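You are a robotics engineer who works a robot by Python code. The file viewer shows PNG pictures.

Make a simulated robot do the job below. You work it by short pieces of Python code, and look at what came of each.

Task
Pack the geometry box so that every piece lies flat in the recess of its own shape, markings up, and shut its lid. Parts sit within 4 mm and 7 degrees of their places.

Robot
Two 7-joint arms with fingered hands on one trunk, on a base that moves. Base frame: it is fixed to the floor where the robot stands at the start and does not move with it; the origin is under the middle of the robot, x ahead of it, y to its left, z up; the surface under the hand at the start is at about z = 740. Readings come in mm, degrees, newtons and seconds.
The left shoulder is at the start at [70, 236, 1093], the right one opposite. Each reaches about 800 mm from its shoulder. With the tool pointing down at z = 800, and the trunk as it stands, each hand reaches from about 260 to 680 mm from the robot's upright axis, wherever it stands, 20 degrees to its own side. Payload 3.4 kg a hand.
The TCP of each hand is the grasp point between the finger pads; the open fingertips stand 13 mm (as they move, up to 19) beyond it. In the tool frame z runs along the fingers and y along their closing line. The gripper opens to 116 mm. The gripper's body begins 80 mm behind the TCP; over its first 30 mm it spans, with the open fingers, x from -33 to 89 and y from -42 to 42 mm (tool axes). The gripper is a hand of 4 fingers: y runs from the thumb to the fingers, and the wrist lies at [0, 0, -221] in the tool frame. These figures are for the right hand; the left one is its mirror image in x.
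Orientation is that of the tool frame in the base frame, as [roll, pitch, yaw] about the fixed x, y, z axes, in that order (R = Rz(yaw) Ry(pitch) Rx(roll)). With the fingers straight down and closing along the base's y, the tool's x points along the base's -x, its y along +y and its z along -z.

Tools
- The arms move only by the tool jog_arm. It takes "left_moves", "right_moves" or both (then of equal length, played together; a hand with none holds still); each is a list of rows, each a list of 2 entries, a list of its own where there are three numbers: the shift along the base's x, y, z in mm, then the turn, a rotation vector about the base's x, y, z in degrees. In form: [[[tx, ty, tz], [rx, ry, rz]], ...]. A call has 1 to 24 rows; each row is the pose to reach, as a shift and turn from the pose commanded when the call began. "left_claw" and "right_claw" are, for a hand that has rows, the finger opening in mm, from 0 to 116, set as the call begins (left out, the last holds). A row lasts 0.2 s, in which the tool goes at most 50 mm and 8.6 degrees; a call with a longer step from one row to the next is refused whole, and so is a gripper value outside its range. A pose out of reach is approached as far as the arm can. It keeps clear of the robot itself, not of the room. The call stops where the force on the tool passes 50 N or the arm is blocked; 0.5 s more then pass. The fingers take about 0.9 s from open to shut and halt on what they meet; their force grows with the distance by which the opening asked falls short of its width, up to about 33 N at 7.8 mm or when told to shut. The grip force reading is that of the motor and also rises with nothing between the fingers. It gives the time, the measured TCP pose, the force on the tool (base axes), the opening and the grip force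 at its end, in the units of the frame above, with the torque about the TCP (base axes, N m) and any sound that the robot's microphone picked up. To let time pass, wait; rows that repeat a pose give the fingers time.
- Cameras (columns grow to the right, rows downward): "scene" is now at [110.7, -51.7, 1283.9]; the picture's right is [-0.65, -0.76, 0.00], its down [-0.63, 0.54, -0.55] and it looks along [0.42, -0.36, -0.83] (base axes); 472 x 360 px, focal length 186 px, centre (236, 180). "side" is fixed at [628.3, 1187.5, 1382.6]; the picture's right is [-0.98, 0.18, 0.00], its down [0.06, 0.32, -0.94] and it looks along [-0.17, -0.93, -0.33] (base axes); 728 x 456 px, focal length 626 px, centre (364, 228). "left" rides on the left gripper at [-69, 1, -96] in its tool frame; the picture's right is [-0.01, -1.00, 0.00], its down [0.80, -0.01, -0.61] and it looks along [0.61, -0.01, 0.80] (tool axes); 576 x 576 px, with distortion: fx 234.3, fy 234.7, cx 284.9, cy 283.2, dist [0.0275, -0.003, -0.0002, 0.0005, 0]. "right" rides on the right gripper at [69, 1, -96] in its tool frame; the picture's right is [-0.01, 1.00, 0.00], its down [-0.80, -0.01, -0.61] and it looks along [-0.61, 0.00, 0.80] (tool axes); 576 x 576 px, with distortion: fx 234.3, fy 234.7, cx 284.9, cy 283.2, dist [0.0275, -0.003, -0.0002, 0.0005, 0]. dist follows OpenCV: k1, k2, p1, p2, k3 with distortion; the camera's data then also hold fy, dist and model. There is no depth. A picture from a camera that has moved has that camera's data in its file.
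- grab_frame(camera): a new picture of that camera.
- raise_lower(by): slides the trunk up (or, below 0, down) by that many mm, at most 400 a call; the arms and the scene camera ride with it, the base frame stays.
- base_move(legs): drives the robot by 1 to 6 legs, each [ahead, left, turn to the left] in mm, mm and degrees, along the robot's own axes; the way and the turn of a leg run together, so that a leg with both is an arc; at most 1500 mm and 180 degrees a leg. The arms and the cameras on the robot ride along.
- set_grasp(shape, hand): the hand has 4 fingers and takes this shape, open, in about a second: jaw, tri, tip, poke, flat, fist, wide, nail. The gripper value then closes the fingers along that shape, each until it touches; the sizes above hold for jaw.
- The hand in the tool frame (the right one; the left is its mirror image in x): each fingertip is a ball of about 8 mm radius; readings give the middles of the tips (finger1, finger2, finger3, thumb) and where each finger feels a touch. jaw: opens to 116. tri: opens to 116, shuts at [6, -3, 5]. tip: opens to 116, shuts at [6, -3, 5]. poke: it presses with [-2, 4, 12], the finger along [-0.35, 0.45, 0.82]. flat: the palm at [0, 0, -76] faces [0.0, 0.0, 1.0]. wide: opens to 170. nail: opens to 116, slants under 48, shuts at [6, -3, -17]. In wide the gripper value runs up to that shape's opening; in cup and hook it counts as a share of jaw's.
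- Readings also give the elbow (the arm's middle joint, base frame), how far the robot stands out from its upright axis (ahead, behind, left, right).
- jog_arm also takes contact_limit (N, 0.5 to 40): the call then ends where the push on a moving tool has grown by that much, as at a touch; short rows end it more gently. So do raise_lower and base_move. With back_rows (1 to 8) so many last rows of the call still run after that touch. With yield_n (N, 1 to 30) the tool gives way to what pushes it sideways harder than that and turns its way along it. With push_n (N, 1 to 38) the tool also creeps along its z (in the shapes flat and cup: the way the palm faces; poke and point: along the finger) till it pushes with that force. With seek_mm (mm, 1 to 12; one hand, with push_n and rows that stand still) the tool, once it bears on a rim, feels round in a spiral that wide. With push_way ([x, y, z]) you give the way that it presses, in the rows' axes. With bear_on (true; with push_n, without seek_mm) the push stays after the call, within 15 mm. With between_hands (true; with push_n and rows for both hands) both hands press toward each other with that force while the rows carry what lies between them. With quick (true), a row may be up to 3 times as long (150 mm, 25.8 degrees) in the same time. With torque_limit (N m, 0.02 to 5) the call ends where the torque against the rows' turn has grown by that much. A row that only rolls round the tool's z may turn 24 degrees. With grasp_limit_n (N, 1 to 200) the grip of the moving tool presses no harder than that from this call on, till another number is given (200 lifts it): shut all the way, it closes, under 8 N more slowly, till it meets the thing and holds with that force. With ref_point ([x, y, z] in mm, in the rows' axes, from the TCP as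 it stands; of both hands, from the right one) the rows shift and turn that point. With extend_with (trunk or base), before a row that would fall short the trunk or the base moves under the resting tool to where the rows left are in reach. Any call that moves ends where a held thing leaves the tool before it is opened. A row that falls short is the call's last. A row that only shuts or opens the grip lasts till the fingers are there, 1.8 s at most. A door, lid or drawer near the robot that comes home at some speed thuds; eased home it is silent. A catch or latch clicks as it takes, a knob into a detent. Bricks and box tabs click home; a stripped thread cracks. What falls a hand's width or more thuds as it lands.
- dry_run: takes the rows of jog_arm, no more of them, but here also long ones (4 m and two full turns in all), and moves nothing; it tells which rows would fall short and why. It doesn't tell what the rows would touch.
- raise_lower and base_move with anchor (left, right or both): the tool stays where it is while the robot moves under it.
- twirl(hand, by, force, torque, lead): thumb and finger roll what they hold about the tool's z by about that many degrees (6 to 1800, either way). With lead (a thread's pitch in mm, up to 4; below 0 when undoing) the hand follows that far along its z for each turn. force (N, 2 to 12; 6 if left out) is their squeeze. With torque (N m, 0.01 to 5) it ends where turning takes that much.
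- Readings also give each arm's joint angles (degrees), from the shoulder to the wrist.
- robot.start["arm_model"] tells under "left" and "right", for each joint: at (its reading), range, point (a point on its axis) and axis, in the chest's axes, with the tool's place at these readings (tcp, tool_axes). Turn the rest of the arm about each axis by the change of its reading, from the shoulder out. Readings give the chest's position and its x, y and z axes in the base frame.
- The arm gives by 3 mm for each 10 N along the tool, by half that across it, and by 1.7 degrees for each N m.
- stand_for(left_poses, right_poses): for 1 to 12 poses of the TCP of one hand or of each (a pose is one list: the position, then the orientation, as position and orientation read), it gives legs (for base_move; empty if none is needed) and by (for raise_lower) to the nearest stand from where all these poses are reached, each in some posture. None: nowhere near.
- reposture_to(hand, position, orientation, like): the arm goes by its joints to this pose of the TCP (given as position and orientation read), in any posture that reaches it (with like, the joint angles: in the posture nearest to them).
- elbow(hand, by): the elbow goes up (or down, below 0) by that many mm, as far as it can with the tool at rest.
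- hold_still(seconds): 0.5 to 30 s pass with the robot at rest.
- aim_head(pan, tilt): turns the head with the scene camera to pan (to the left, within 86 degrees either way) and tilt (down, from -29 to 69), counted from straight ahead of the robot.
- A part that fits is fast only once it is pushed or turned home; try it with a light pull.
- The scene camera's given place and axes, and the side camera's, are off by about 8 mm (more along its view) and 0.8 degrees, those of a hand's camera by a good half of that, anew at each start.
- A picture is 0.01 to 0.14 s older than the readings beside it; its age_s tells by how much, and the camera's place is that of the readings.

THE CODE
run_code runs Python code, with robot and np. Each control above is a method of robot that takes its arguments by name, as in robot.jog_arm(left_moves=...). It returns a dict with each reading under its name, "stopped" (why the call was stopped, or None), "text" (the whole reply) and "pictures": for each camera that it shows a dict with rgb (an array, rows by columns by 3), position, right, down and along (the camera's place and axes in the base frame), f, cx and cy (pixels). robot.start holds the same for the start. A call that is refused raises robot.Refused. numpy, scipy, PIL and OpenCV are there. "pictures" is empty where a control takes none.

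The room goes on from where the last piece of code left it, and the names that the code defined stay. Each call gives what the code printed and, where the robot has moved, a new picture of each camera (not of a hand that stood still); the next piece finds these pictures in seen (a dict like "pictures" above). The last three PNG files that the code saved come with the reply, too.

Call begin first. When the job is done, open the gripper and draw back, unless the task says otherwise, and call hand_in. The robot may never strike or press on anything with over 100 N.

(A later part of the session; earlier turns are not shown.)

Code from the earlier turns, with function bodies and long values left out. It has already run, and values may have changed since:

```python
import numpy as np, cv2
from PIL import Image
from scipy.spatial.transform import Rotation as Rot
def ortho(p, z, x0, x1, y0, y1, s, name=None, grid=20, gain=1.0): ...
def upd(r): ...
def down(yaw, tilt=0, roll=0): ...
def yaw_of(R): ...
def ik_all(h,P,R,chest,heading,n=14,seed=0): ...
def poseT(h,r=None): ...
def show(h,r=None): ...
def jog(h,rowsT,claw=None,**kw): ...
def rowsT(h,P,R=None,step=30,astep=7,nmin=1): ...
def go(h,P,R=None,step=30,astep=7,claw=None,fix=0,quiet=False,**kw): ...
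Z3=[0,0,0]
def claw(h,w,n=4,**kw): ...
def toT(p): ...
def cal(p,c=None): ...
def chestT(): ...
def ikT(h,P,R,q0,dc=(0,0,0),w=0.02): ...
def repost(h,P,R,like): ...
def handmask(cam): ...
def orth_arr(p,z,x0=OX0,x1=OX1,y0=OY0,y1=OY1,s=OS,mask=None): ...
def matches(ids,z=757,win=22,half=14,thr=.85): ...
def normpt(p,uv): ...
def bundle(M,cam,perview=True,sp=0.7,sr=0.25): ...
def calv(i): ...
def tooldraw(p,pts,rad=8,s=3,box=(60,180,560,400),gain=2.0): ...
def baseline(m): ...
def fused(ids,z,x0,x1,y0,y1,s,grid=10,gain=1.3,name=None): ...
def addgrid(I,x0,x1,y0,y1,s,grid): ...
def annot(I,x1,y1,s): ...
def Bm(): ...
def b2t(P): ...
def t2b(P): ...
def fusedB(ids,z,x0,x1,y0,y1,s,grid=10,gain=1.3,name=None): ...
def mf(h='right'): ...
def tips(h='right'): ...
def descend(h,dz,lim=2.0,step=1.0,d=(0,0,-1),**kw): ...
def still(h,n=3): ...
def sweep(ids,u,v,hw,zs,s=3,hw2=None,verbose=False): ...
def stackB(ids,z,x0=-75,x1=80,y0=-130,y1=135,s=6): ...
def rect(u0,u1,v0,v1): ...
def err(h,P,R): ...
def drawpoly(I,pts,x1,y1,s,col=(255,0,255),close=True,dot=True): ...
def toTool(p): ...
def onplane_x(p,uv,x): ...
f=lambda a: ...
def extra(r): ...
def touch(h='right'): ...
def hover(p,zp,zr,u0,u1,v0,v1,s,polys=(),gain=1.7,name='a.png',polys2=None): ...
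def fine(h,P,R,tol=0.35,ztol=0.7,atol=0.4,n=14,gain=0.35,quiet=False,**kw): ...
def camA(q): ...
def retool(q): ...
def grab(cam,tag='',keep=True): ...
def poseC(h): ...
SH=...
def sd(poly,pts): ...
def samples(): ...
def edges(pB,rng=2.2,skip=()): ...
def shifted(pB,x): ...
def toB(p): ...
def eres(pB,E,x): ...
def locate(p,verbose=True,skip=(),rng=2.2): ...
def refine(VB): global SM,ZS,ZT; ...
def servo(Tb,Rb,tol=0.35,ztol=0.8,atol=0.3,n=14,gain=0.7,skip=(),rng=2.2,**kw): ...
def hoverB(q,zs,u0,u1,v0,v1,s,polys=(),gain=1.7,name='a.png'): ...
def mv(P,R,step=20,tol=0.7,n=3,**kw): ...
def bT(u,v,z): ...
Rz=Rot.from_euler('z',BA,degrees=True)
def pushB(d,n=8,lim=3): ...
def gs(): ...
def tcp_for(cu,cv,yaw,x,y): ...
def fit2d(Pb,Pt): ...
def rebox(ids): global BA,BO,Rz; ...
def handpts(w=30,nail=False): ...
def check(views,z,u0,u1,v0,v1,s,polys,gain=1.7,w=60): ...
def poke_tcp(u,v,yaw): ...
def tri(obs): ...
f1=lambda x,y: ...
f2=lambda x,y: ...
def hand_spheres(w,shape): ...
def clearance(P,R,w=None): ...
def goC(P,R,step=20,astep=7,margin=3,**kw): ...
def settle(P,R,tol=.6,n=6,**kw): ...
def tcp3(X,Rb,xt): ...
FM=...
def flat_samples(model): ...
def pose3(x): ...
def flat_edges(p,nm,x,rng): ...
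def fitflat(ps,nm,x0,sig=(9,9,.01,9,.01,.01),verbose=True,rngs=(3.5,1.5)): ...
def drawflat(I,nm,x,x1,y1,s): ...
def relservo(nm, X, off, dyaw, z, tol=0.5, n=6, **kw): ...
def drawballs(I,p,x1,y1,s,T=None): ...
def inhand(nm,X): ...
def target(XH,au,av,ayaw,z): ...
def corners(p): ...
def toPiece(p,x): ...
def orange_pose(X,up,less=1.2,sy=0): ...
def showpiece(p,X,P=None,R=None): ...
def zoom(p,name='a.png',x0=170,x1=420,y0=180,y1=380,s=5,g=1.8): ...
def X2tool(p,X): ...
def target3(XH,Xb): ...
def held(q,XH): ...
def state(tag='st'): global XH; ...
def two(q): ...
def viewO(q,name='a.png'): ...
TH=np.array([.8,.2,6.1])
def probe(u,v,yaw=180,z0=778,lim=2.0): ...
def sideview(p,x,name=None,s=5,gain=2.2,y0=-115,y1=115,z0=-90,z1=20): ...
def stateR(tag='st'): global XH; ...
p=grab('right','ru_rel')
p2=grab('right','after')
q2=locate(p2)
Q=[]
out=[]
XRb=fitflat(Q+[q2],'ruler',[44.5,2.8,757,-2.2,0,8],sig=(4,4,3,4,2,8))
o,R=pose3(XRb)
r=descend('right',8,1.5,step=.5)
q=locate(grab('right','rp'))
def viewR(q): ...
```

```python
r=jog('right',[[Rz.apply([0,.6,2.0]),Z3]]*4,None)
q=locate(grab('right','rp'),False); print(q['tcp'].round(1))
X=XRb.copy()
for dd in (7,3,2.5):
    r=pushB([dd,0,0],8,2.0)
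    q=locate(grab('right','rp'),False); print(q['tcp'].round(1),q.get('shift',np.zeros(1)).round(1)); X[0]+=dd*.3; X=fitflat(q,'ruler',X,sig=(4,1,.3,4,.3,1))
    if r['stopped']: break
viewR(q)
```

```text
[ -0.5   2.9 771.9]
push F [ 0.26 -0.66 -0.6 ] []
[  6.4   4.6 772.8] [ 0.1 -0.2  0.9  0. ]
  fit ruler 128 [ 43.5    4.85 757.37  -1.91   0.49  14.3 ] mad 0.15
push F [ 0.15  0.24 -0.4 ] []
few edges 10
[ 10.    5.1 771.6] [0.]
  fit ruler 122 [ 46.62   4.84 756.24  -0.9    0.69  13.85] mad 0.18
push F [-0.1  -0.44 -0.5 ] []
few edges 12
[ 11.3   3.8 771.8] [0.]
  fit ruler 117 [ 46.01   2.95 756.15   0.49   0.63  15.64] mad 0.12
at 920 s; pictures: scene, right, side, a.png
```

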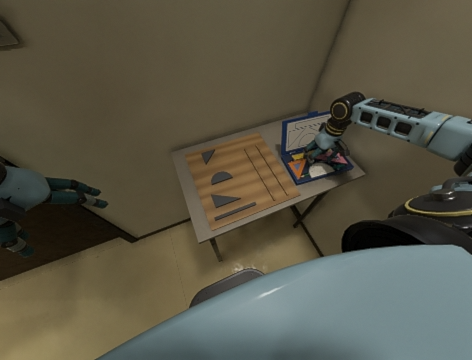

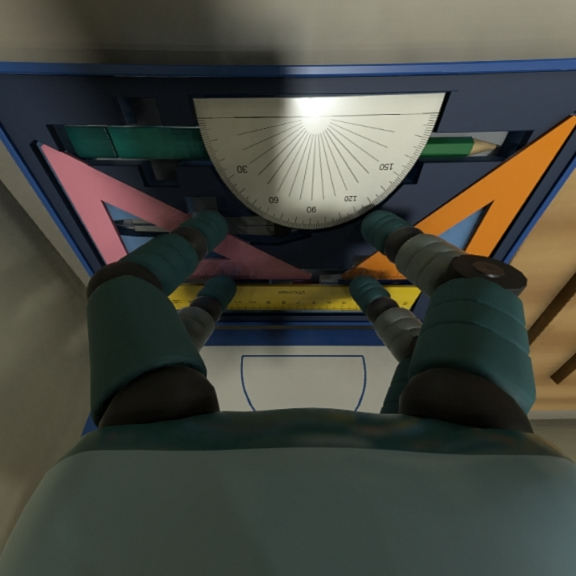

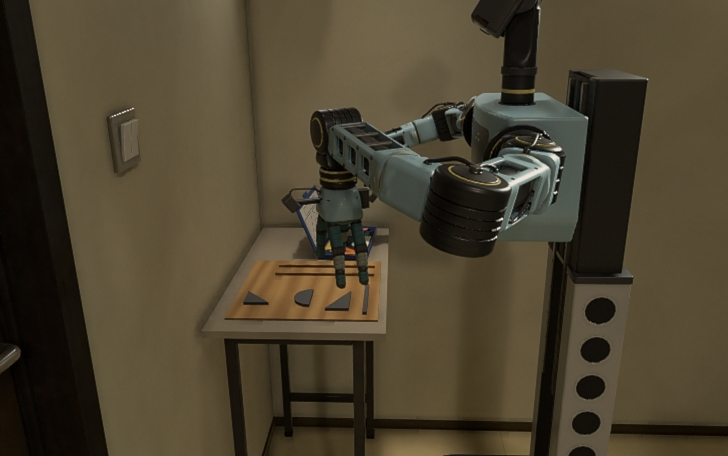

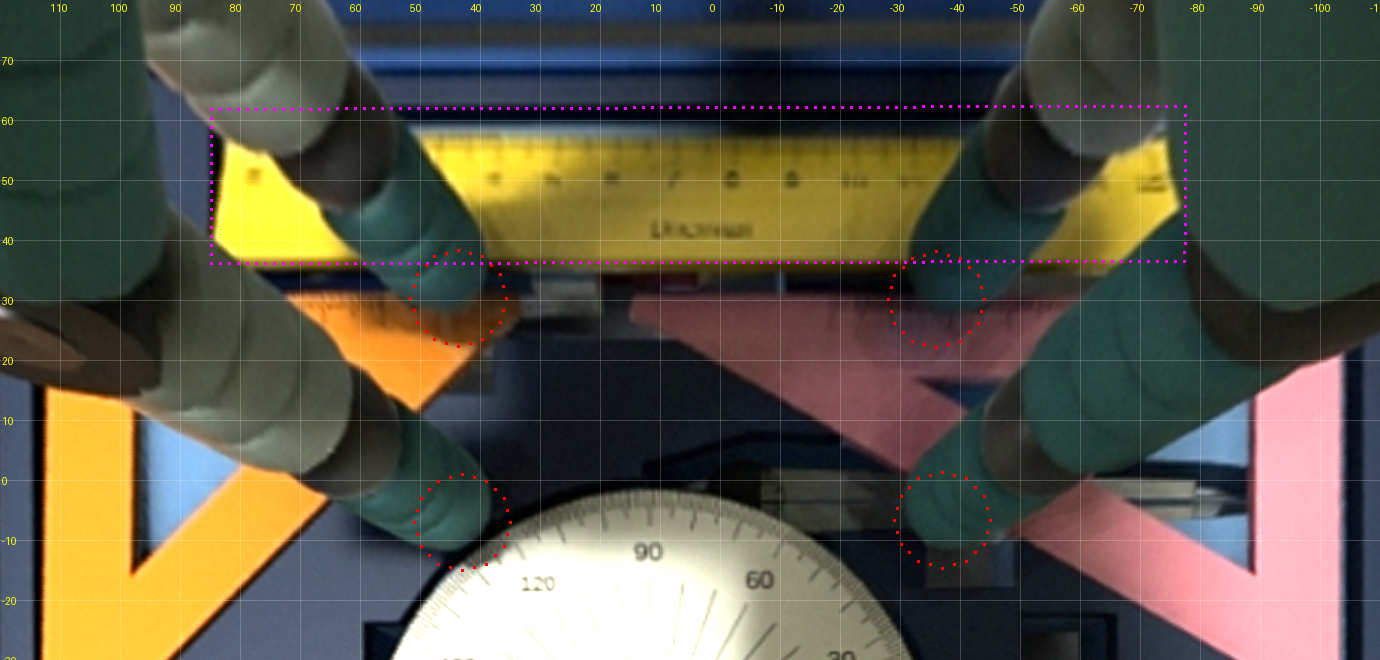

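```python
for dd in (1.8,1.3):
    r=pushB([dd,0,-.2],6,1.8)
    q=locate(grab('right','rp'),False); print(q['tcp'].round(1),q.get('shift',np.zeros(1)).round(1)); X[0]+=dd*.7
    X=fitflat(q,'ruler',X,sig=(4,1,1,4,.3,6))
    if r['stopped']: break
viewR(q)
```

```text
push F [ 0.1   0.02 -0.1 ] []
few edges 13
[ 14.2   4.5 771.1] [0.]
  fit ruler 122 [ 47.57   3.26 755.12   0.28   0.85  12.91] mad 0.15
  > stopped in row 6 (right hand): the force on the tool changed by as much as was asked; the commanded pose now lies on the row's line, as far along as the tool got
push F [-0.18 -0.97  2.1 ] ['right_touch: [-, [-21.0, 44.3, 13.7], [-20.9, -44.2, 12.6], -]']
few edges 14
[ 15.    4.8 770.9] [0.]
  fit ruler 104 [ 47.39   4.03 755.01   1.05   0.95  14.28] mad 0.07
at 924 s; pictures: scene, right, side, a.png
```

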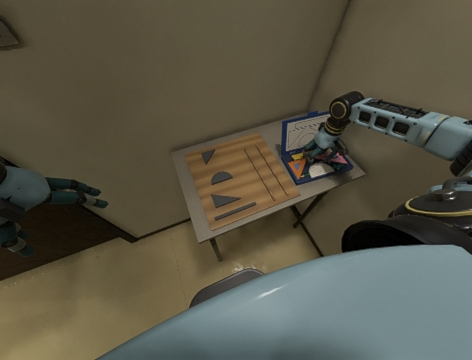

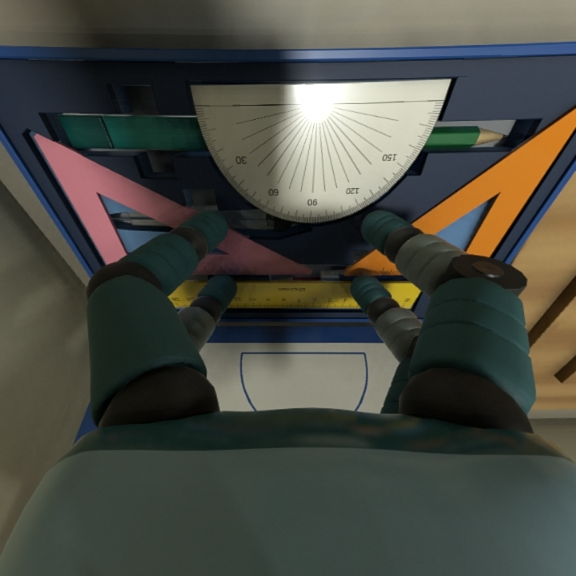

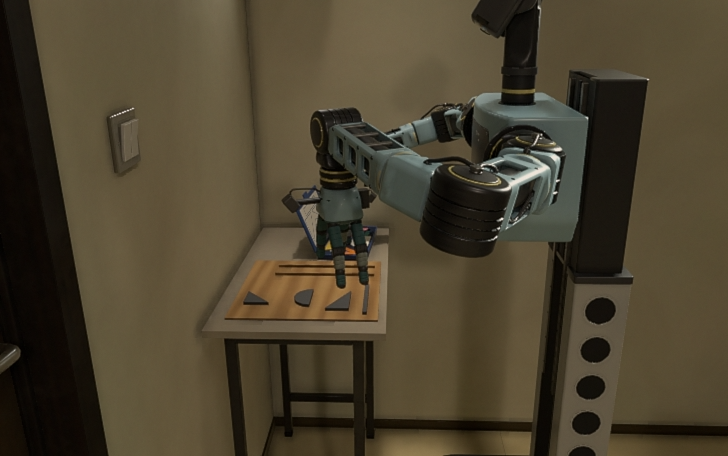

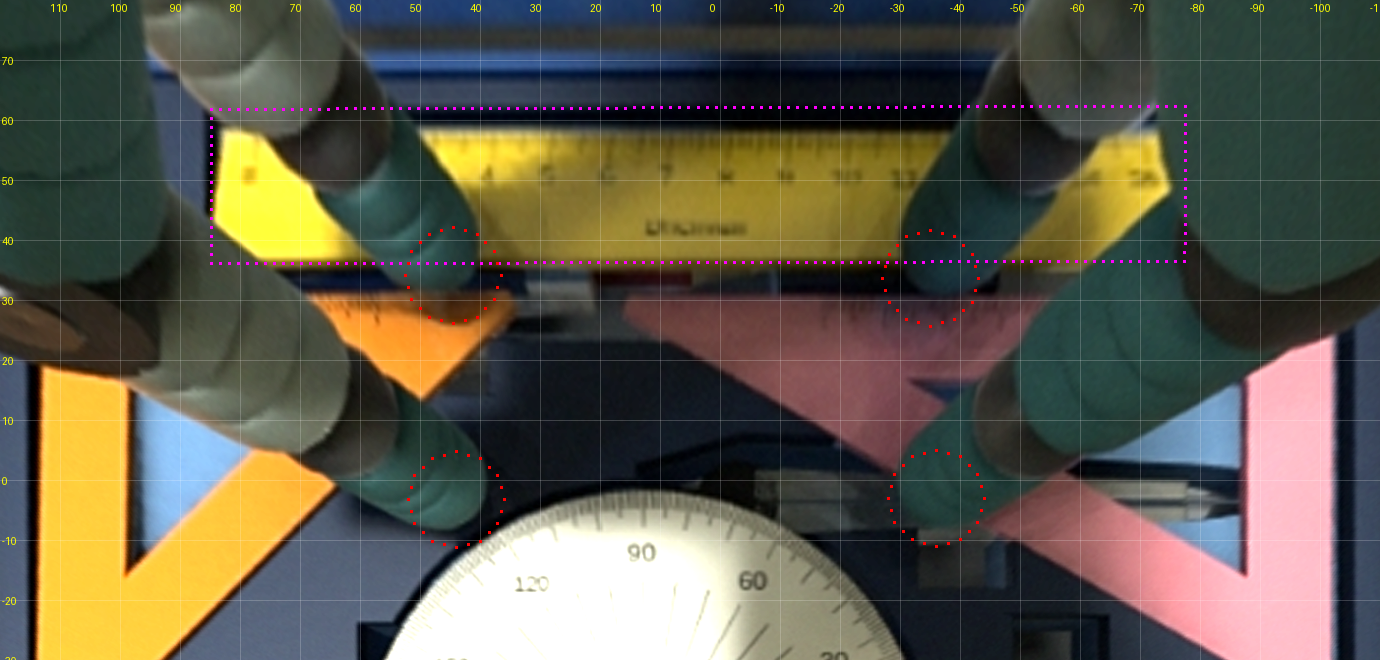

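```python
r=jog('right',[[Rz.apply([-1.5,0,1]),Z3],[Rz.apply([-3,0,4]),Z3],[Rz.apply([-5,0,12]),Z3],[Rz.apply([-8,0,22]),Z3]],None)
r=mv(bT(30,4,810),Rz*down(180),step=12,n=0,claw=100)
qa=locate(grab('right','after'))
r=mv(bT(5,-40,815),Rz*down(180),step=12,n=0,claw=30)
r=mv(bT(5,-70,815),Rz*down(90),step=12,n=0)
r=mv(bT(40,-70,815),Rz*Rot.from_euler('y',-3,degrees=True)*down(90),step=12,n=0)
qb=locate(grab('right','after'))
out=[]
for qq in (qa,qb):
    I=ortho(qq,756.4,15,80,-100,100,7,None,10,1.6); drawpoly(I,SH['ruler'],80,100,7); out.append(np.array(I))
Image.fromarray(np.vstack(out)).save('a.png')
X=fitflat([qa,qb],'ruler',[48,3.9,756,0.3,0,6],sig=(4,4,3,4,2,8))
```

```text
at [ 493.7 -370.7  810.2] yaw 174.7 F [ 0.09 -0.39  0.3 ] w 100.3 q [ 37  78 -48  89  81 -80 -77] ev -384 []
  locate n 34 shift [-1.37 -0.62  0.25 -0.05] mad 0.06
at [ 460.6 -413.   814.5] yaw 175.0 F [-1.12 -0.06 -0.6 ] w 28.3 q [ 33  88 -48  90  88 -74 -83] ev -393 []
at [ 459.6 -443.7  816.3] yaw 84.6 F [-0.05 -0.63  1.2 ] w 29.3 q [ 32  86 -46  82  89 -76   1] ev -391 []
at [ 491.  -444.6  813.8] yaw 84.6 F [0.34 0.29 0.  ] w 29.3 q [ 35  81 -44  78  84 -76   0] ev -390 []
few edges 12
  fit ruler 309 [ 47.97   3.22 753.44  -0.18   0.26  16.31] mad 0.15
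at 932 s; pictures: scene, right, side, a.png
```

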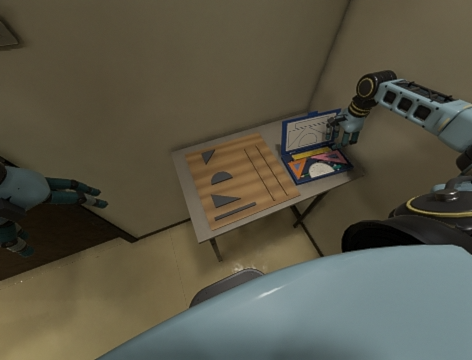

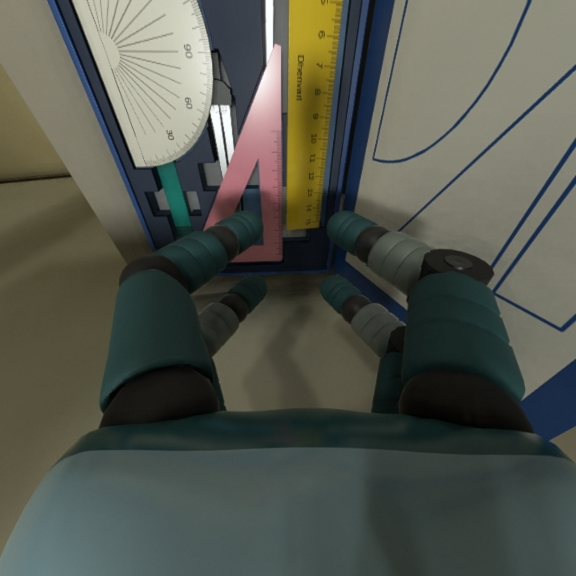

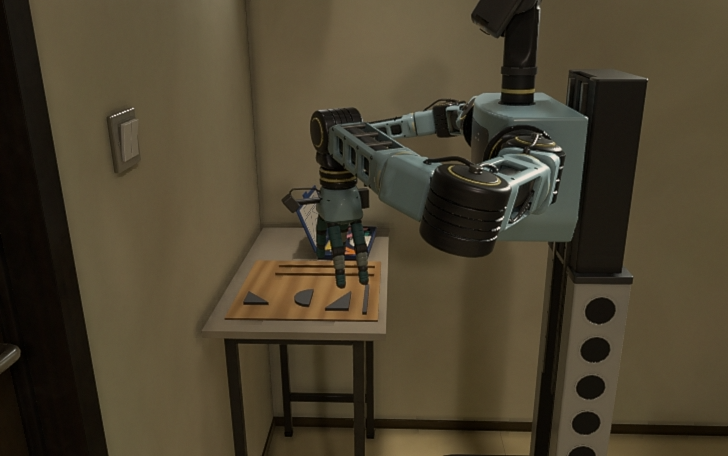

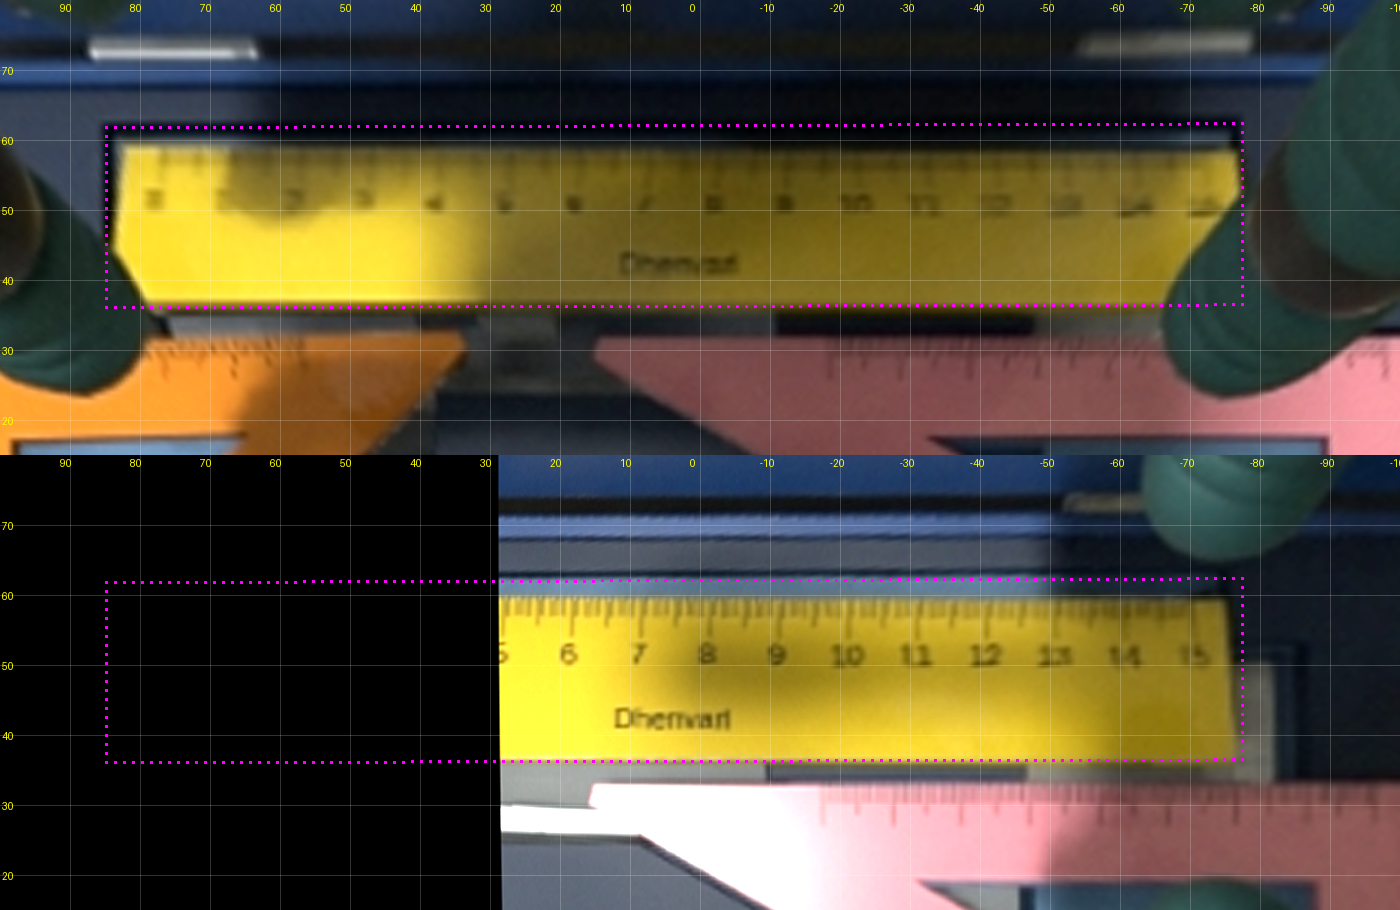

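```python
r=mv(bT(-20,-30,845),Rz*down(90),step=15,n=0)
r=mv(bT(-20,-3,845),Rz*down(180),step=15,n=0)
r=upd(robot.set_grasp(shape='poke',hand='right'))
Tb=np.r_[poke_tcp(26,-2,180),783]
r=mv(bT(*Tb),Rz*down(180),step=15,n=2); print(tips().tolist())
r=jog('right',[[[0,0,-3],Z3],[[0,0,-6],Z3]],None,contact_limit=2)
r=descend('right',9,1.8,step=.5); print(mf(),touch())
q=locate(grab('right','rp')); print(q['tcp'].round(1))
def viewR(q):
    I=ortho(q,756.4,-10,80,-100,100,7,None,10,1.9); drawpoly(I,SH['ruler'],80,100,7); drawballs(I,q,80,100,7,[TH]); I.save('a.png')
viewR(q)
```

```text
at [ 439.9 -403.2  844.3] yaw 84.6 F [ 0.32 -0.03  1.2 ] w 29.2 q [ 30  96 -47  98  93 -73  10] ev -395 []
at [ 441.3 -372.2  847.9] yaw 175.0 F [-0.39 -0.51 -0.7 ] w 29.2 q [ 30  95 -45 103  91 -74 -75] ev -397 []
at [ 487.4 -376.8  783.3] yaw 174.9 F [-0.19 -0.14  0.16] w 0.1 q [ 35  78 -50  88  80 -76 -78] ev -383 []
[[18.4, 13.1, -21.2], [-19.5, 13.1, -20.4], [-19.0, -13.2, -21.1], [1.5, 0.0, 5.6]]
  > stopped in row 16 (right hand): the force on the tool changed by as much as was asked; the commanded pose now lies on the row's line, as far along as the tool got
[-0.12 -0.34  0.1 ] []
  locate n 34 shift [-0.59 -1.03  0.51 -0.07] mad 0.04
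[ 26.8  -2.6 771.3]
at 946 s; pictures: scene, right, side, a.png
```

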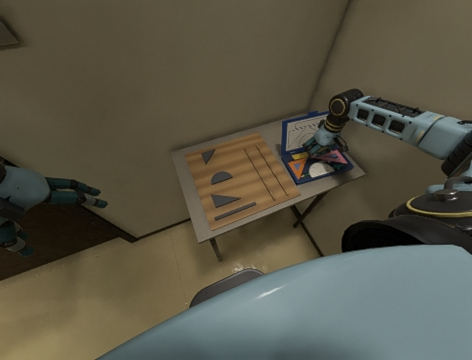

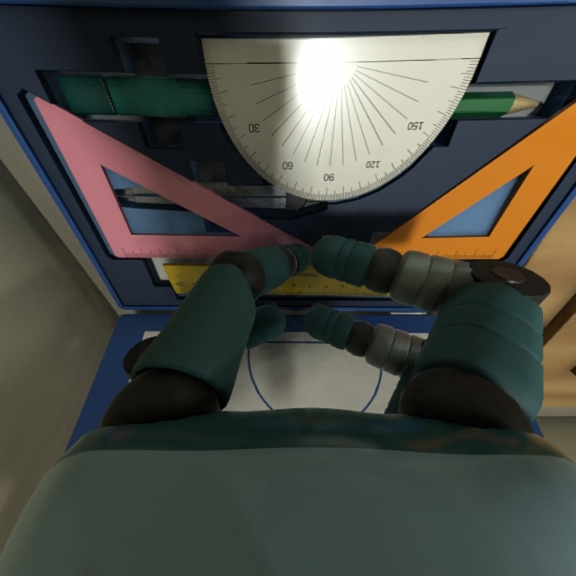

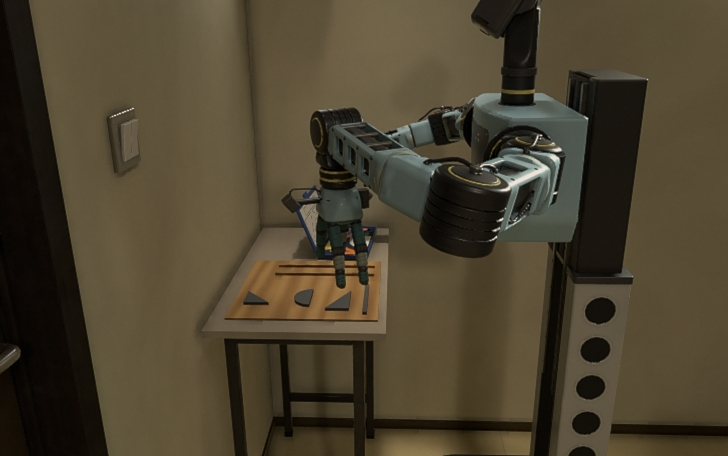

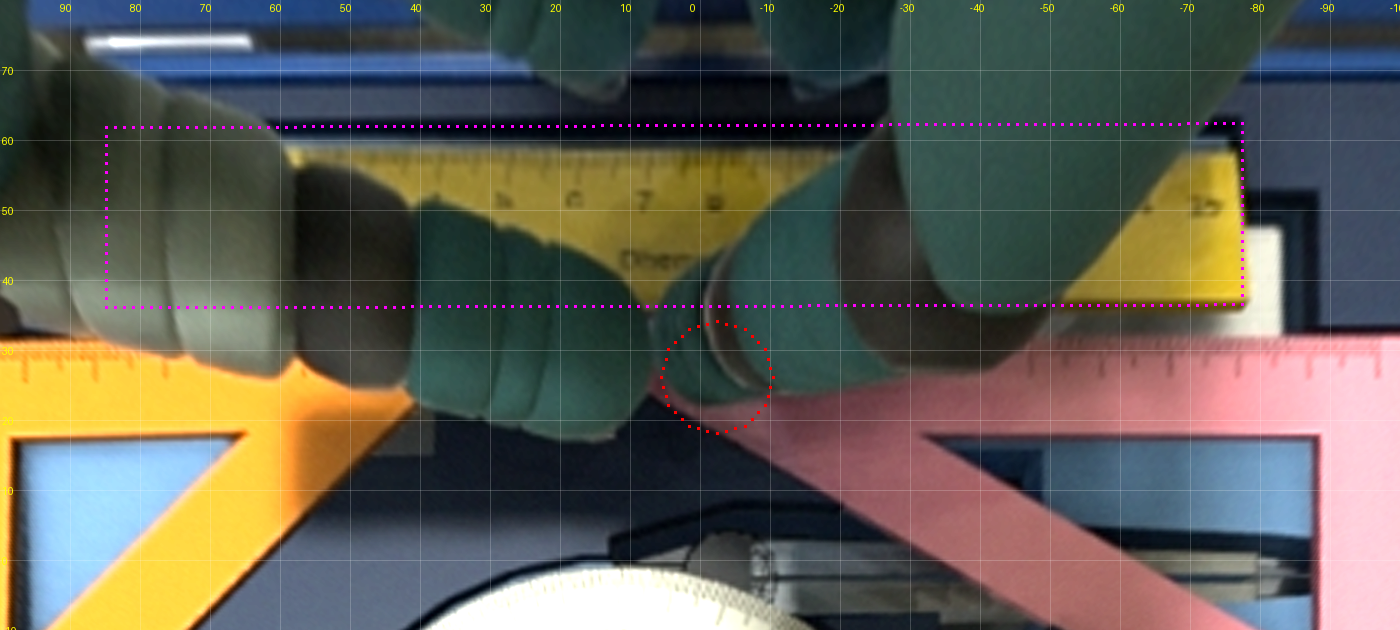

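```python
X=np.array([47.3,3.5,756.5,0,0,10.])
for dd,dz in ((4,.3),(1.8,0),(1.5,0)):
    r=pushB([dd,0,dz],6,1.8)
    q=locate(grab('right','rp'),False); print(q['tcp'].round(1),q.get('shift',np.zeros(1)).round(1))
    X=fitflat(q,'ruler',X,sig=(4,1,1,4,.3,6))
    if r['stopped']: break
viewR(q)
```

```text
> stopped in row 6 (right hand): the force on the tool changed by as much as was asked; the commanded pose now lies on the row's line, as far along as the tool got
push F [ 0.39  0.09 -0.1 ] []
[ 27.   -2.4 773. ] [-1.2 -0.  -0.2 -0. ]
  fit ruler 45 [ 47.95   2.87 756.83  -0.62  -0.05  11.95] mad 0.17
at 947 s; pictures: scene, side, a.png
```

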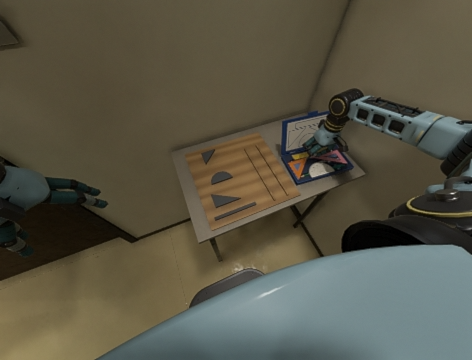

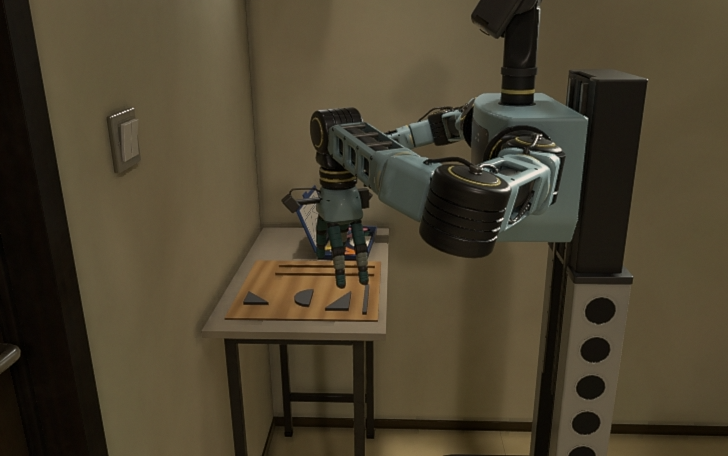

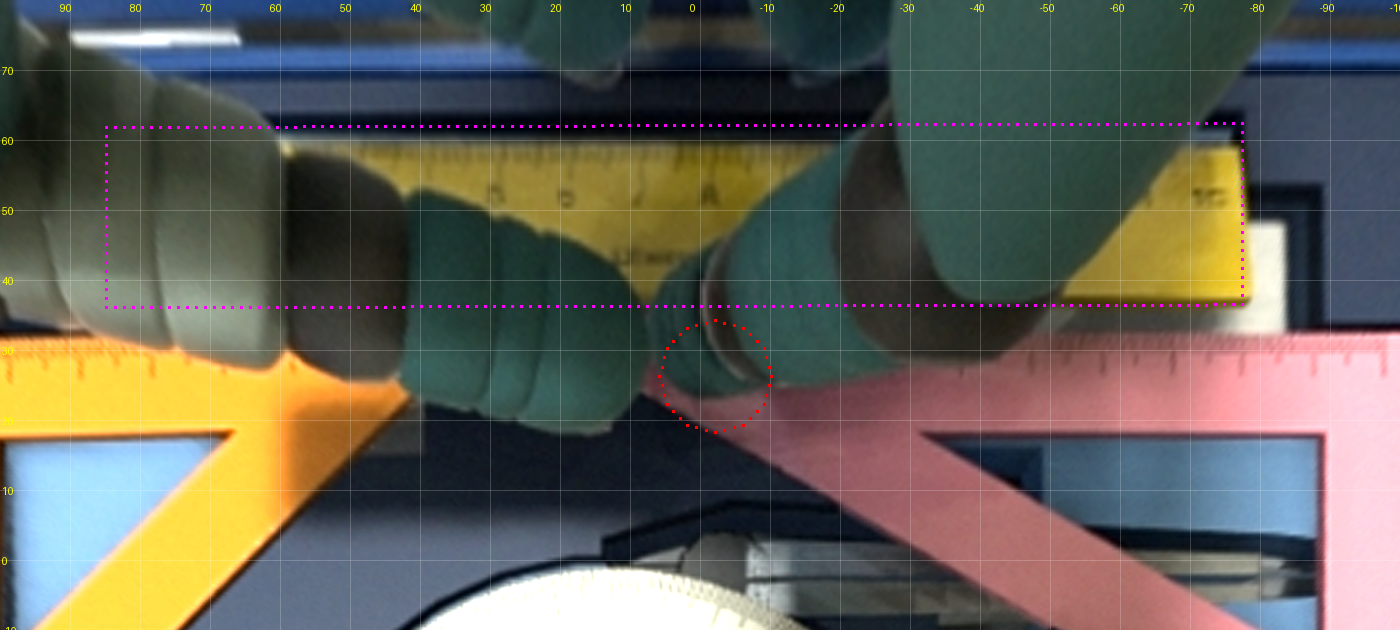

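```python
r=jog('right',[[[0,0,1.0],Z3]]*3,None); print(mf(),touch())
for i in range(5):
    r=jog('right',[[Rz.apply([.7,0,0]),Z3]]+[[Rz.apply([1.4,0,0]),Z3]]*3,None)
    p=grab('right','rp'); q=toB(p); print(q['tcp'].round(1),mf(),touch())
    if np.linalg.norm(mf())>1.6: break
q=locate(p); X=fitflat(q,'ruler',X,sig=(4,1,1,4,.3,6)); viewR(q)
```

```text
[ 0.07 -0.16  0.42] []
[ 30.8  -3.  771.7] [-0.32 -0.09 -0.41] []
[ 31.5  -1.6 772.3] [ 0.17  0.22 -0.35] []
[ 33.1  -1.3 771.9] [ 0.04 -0.16 -0.28] []
[ 33.9  -2.3 773.1] [-0.3   0.17 -0.01] []
[ 34.8  -3.  772. ] [ 0.18 -0.01 -0.12] []
  locate n 36 shift [-0.11  0.41  0.2  -0.03] mad 0.04
  fit ruler 44 [ 47.33   3.77 756.12  -0.08  -0.01   8.46] mad 0.15
at 953 s; pictures: scene, right, side, a.png
```

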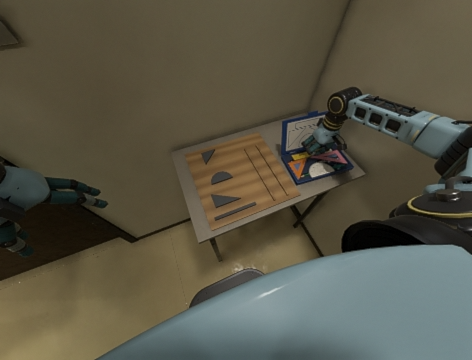

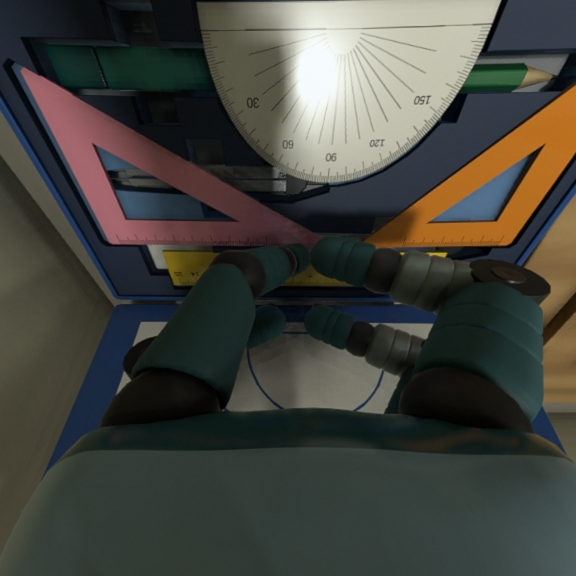

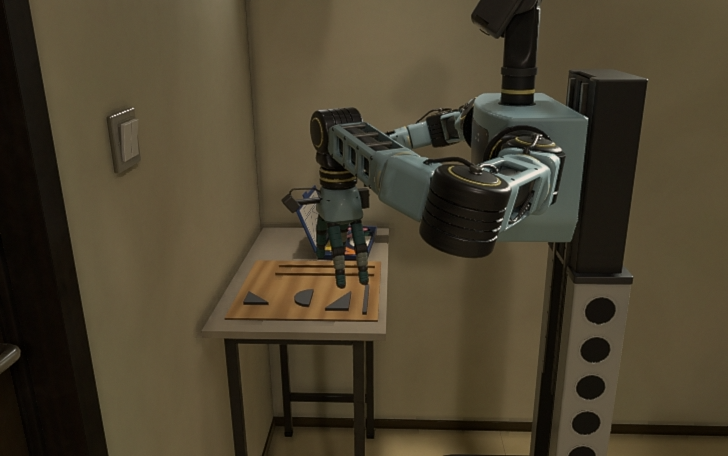

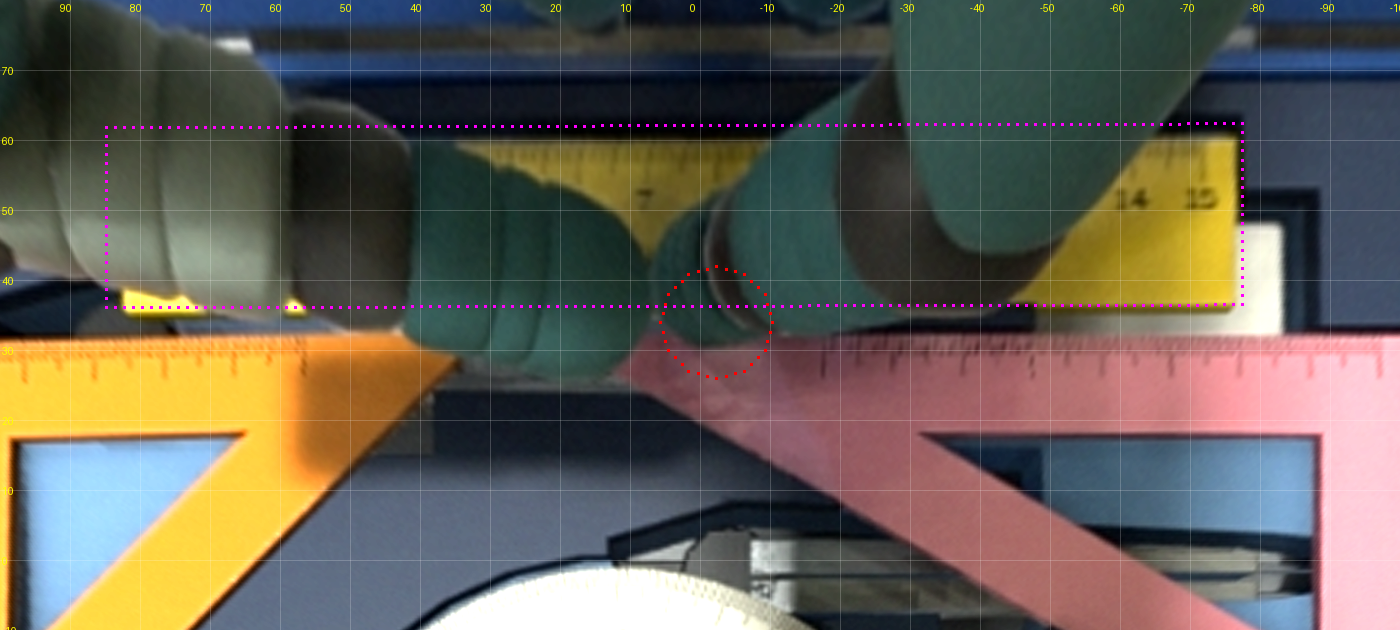

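```python
r=jog('right',[[Rz.apply([-.5,0,4*(i+1)]),Z3] for i in range(4)],None)
q=probe(42,-30); q=probe(47,66); q=probe(47,-56)
```

```text
at [ 503.2 -405.1  783.6] yaw 174.4 F [-0.33 -0.17  0.17] w 0.1 q [ 38  74 -49  78  79 -78 -84] ev -375 []
  > stopped in row 16 (right hand): the force on the tool changed by as much as was asked; the commanded pose now lies on the row's line, as far along as the tool got
PROBE (42, -30) nail z 756.2 raw 756.3 [ 0.5  -0.41  1.74] ['right_touch: [-, -, -, [2.4, -1.4, 16.0]]']
at [ 514.5 -312.5  783.7] yaw 174.4 F [ 0.09 -0.47  0.25] w 0.1 q [ 38  69 -49  90  74 -82 -68] ev -371 []
  > stopped in row 17 (right hand): the force on the tool changed by as much as was asked; the commanded pose now lies on the row's line, as far along as the tool got
few edges 12
PROBE (47, 66) nail z 755.9 raw 755.9 [-0.05 -0.15  0.28] ['right_touch: [-, -, -, [2.0, -1.6, 16.1]]']
at [ 504.7 -433.2  781.4] yaw 174.8 F [ 0.05 -0.14  0.41] w 0.1 q [ 37  72 -46  71  79 -79 -90] ev -378 []
  > stopped in row 16 (right hand): the force on the tool changed by as much as was asked; the commanded pose now lies on the row's line, as far along as the tool got
PROBE (47, -56) nail z 754.6 raw 754.7 [0.15 0.25 1.22] ['right_touch: [-, -, -, [1.5, -0.3, 16.2]]']
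at 983 s; pictures: scene, right, side
```

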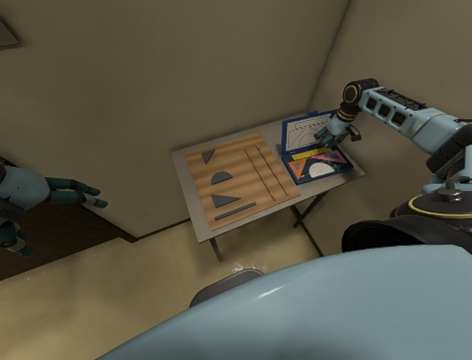

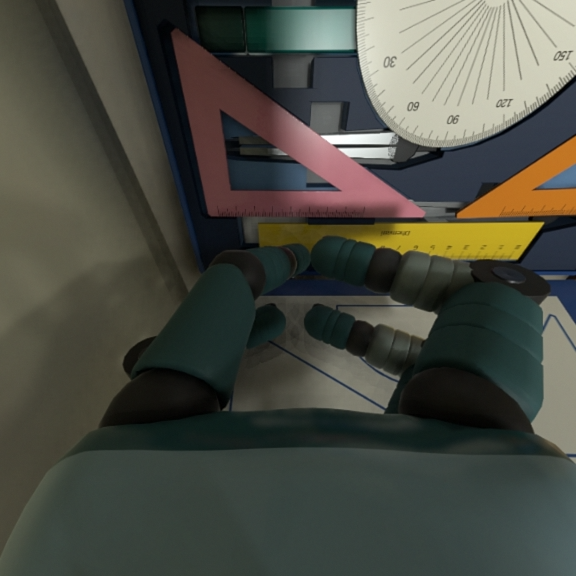

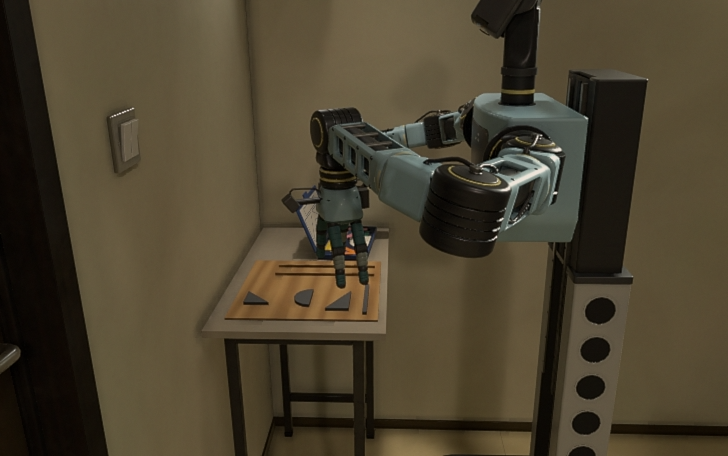

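```python
r=mv(bT(-20,-10,845),Rz*down(180),step=15,n=0)
r=upd(robot.set_grasp(shape='jaw',hand='right'))
Q=[]
r=mv(bT(32,4,808),Rz*down(180),step=12,n=0,claw=116); Q.append(locate(grab('right','after')))
r=mv(bT(0,0,830),Rz*down(180),step=12,n=0,claw=30)
r=mv(bT(0,-70,830),Rz*down(90),step=12,n=0)
r=mv(bT(40,-70,812),Rz*Rot.from_euler('y',-3,degrees=True)*down(90),step=12,n=0); Q.append(locate(grab('right','after')))
r=mv(bT(40,10,812),Rz*Rot.from_euler('y',-3,degrees=True)*down(90),step=12,n=0); Q.append(locate(grab('right','after')))
out=[]
for qq in Q:
    I=ortho(qq,755.3,15,75,-100,100,7,None,10,1.6); drawpoly(I,SH['ruler'],75,100,7); out.append(np.array(I))
    fitflat(qq,'ruler',[48.5,3.6,755.2,0,0,0],sig=(4,4,.3,4,.3,8))
Image.fromarray(np.vstack(out)).save('a.png')
```

```text
at [ 439.  -379.1  844.9] yaw 174.8 F [-0.08 -0.53 -1.4 ] w 0.1 q [ 30  96 -46 102  91 -73 -76] ev -395 []
at [ 491.9 -373.2  808.5] yaw 174.8 F [ 0.51  0.02 -0.7 ] w 115.9 q [ 34  78 -43  89  80 -81 -77] ev -385 []
  locate n 35 shift [-0.27 -0.02 -0.02 -0.02] mad 0.04
at [ 459.8 -373.1  829.8] yaw 174.9 F [-0.33  0.54 -0.5 ] w 32.3 q [ 30  88 -44  98  87 -76 -75] ev -392 []
at [ 454.2 -442.7  830.2] yaw 84.4 F [-1.05 -0.35  0.  ] w 28.3 q [ 29  88 -42  85  90 -77   2] ev -392 []
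at [ 492.3 -444.8  810.9] yaw 84.9 F [-0.21  0.46 -0.3 ] w 28.3 q [ 32  79 -41  77  82 -77   0] ev -387 []
few edges 7
at [ 503.4 -366.6  812.1] yaw 84.8 F [-0.43  0.51 -0.2 ] w 28.3 q [ 32  78 -41  91  78 -78  15] ev -384 []
few edges 5
  fit ruler 182 [ 47.25   3.66 754.6    0.35   0.01  11.92] mad 0.09
  fit ruler 92 [ 47.77   4.42 755.16   0.36   0.08   9.15] mad 0.07
  fit ruler 179 [ 47.95   5.09 755.16   0.31   0.33   9.29] mad 0.10
at 996 s; pictures: scene, right, side, a.png
```

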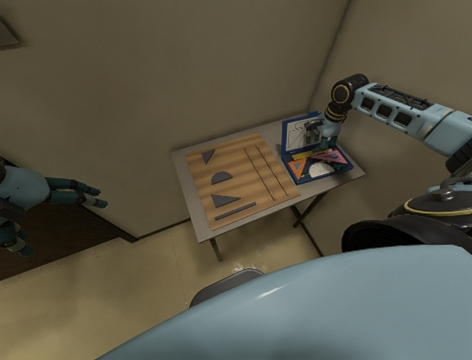

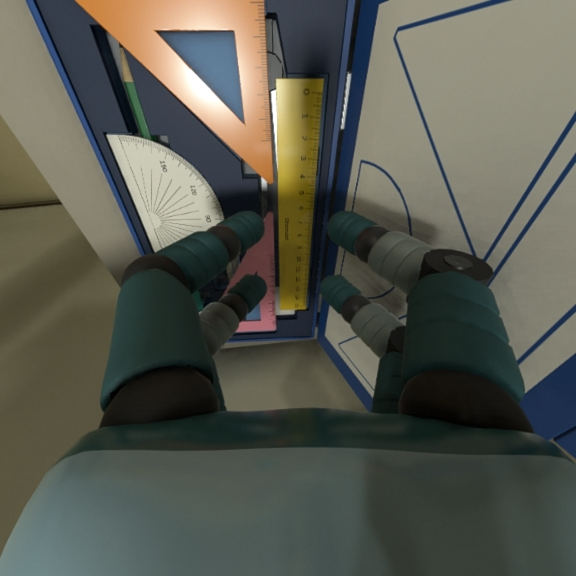

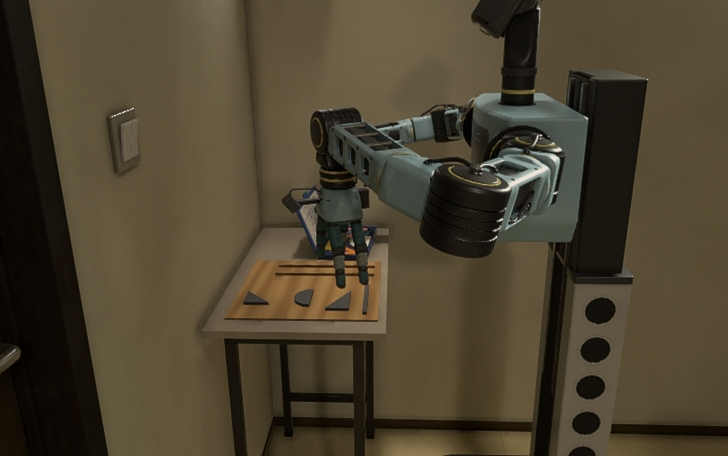

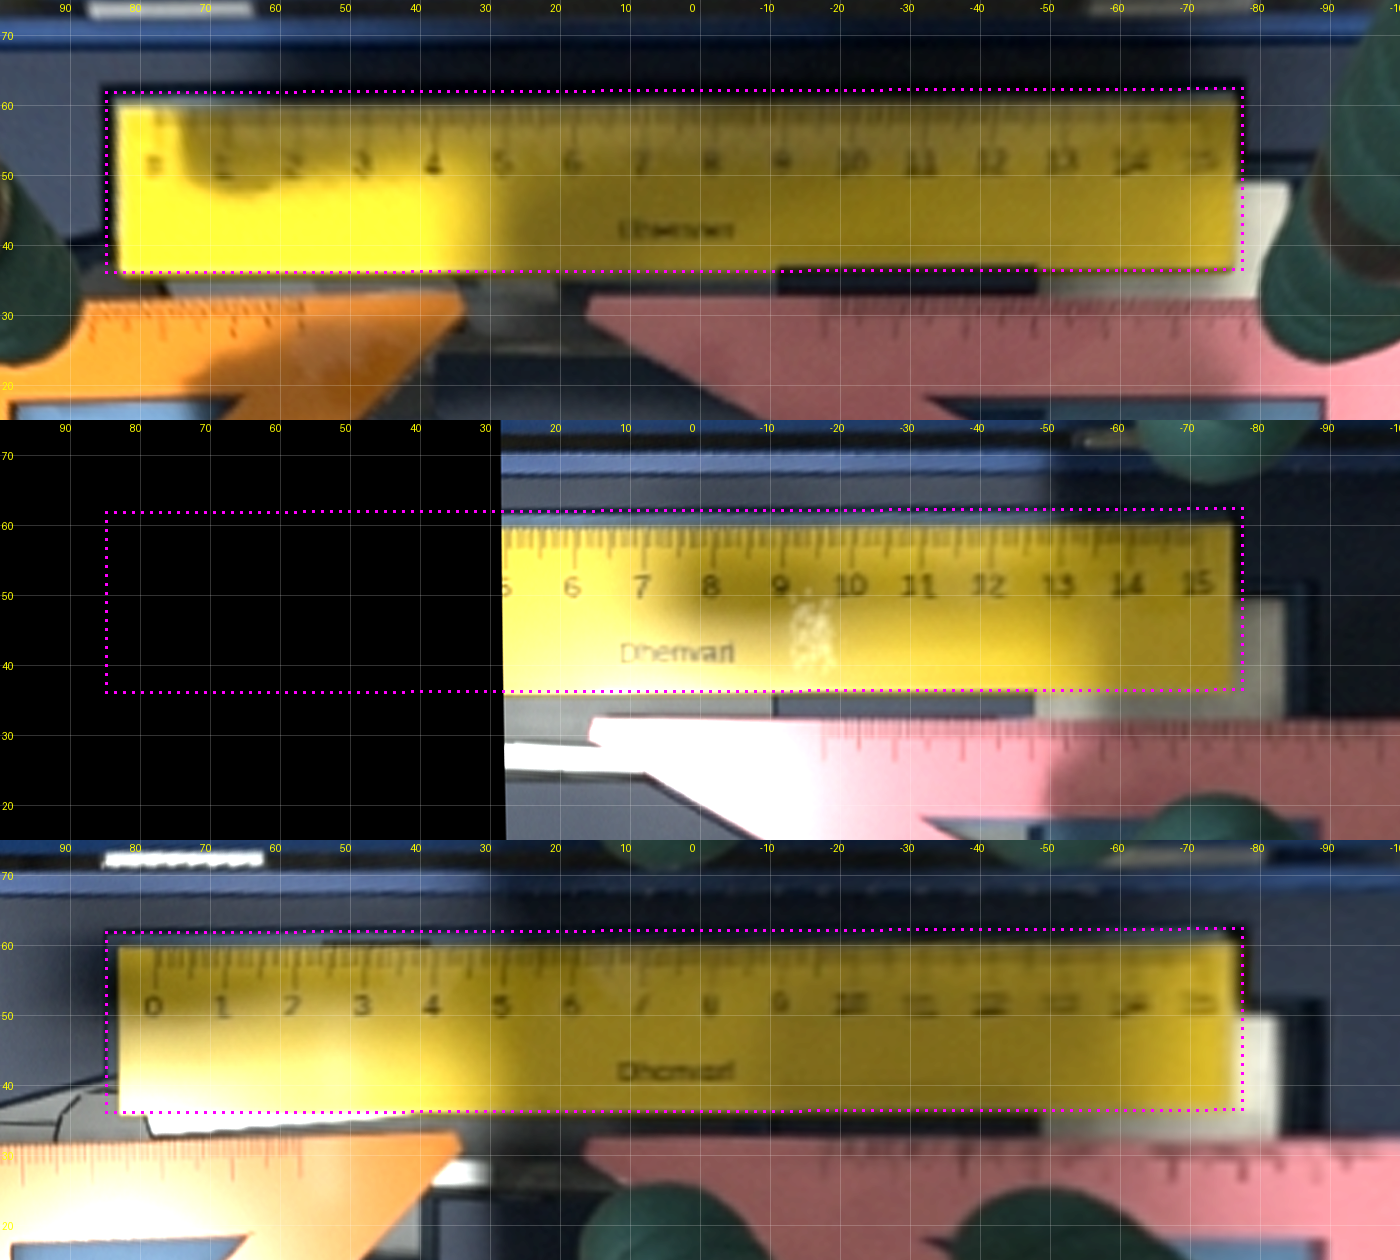

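```python
r=mv(bT(0,4,860),Rz*down(90),step=15,n=0)
r=mv(bT(45,4,850),Rz*down(180),step=15,n=0,claw=116)
p=grab('right','overview'); q=locate(p); ortho(q,755,-75,80,-125,130,5.5,'a.png',0,1.7)
r=mv(bT(10,4,940),Rz*down(180),step=20,n=0)
r=mv(bT(95,4,945),Rz*down(180),step=20,n=0)
pl1=grab('right','lid1'); Image.fromarray(np.clip(pl1['rgb'][:420].astype(float)*1.6,0,255).astype(np.uint8)).resize((1440,1050),Image.BICUBIC).save('b.png')
r=mv(bT(115,-10,935),Rz*down(90),step=20,n=0)
pl2=grab('right','lid2'); Image.fromarray(np.clip(pl2['rgb'][:420].astype(float)*1.6,0,255).astype(np.uint8)).resize((1440,1050),Image.BICUBIC).save('c.png')
```

```text
at [ 460.4 -370.1  860.7] yaw 84.9 F [ 0.59  0.55 -0.5 ] w 28.3 q [ 30  90 -39 100  89 -80  15] ev -394 []
at [ 507.1 -370.2  851.2] yaw 174.7 F [-0.27 -0.58 -0.9 ] w 114.9 q [ 38  76 -40  88  79 -88 -77] ev -385 []
  locate n 33 shift [-2.04 -0.37 -0.02 -0.04] mad 0.05
at [ 469.5 -367.7  939.2] yaw 174.6 F [0.25 0.68 0.1 ] w 114.9 q [ 39  88 -35  99  89 -95 -74] ev -395 []
at [ 555.9 -379.   945.1] yaw 174.7 F [-0.17 -0.14  0.  ] w 114.9 q [  58   62  -37   73   68 -108  -84] ev -356 []
at [ 574.9 -393.   935.5] yaw 84.9 F [-0.69  1.17 -0.4 ] w 114.9 q [  60   56  -33   63   60 -109   -1] ev -339 []
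at 1007 s; pictures: scene, right, side, a.png, b.png, c.png
```

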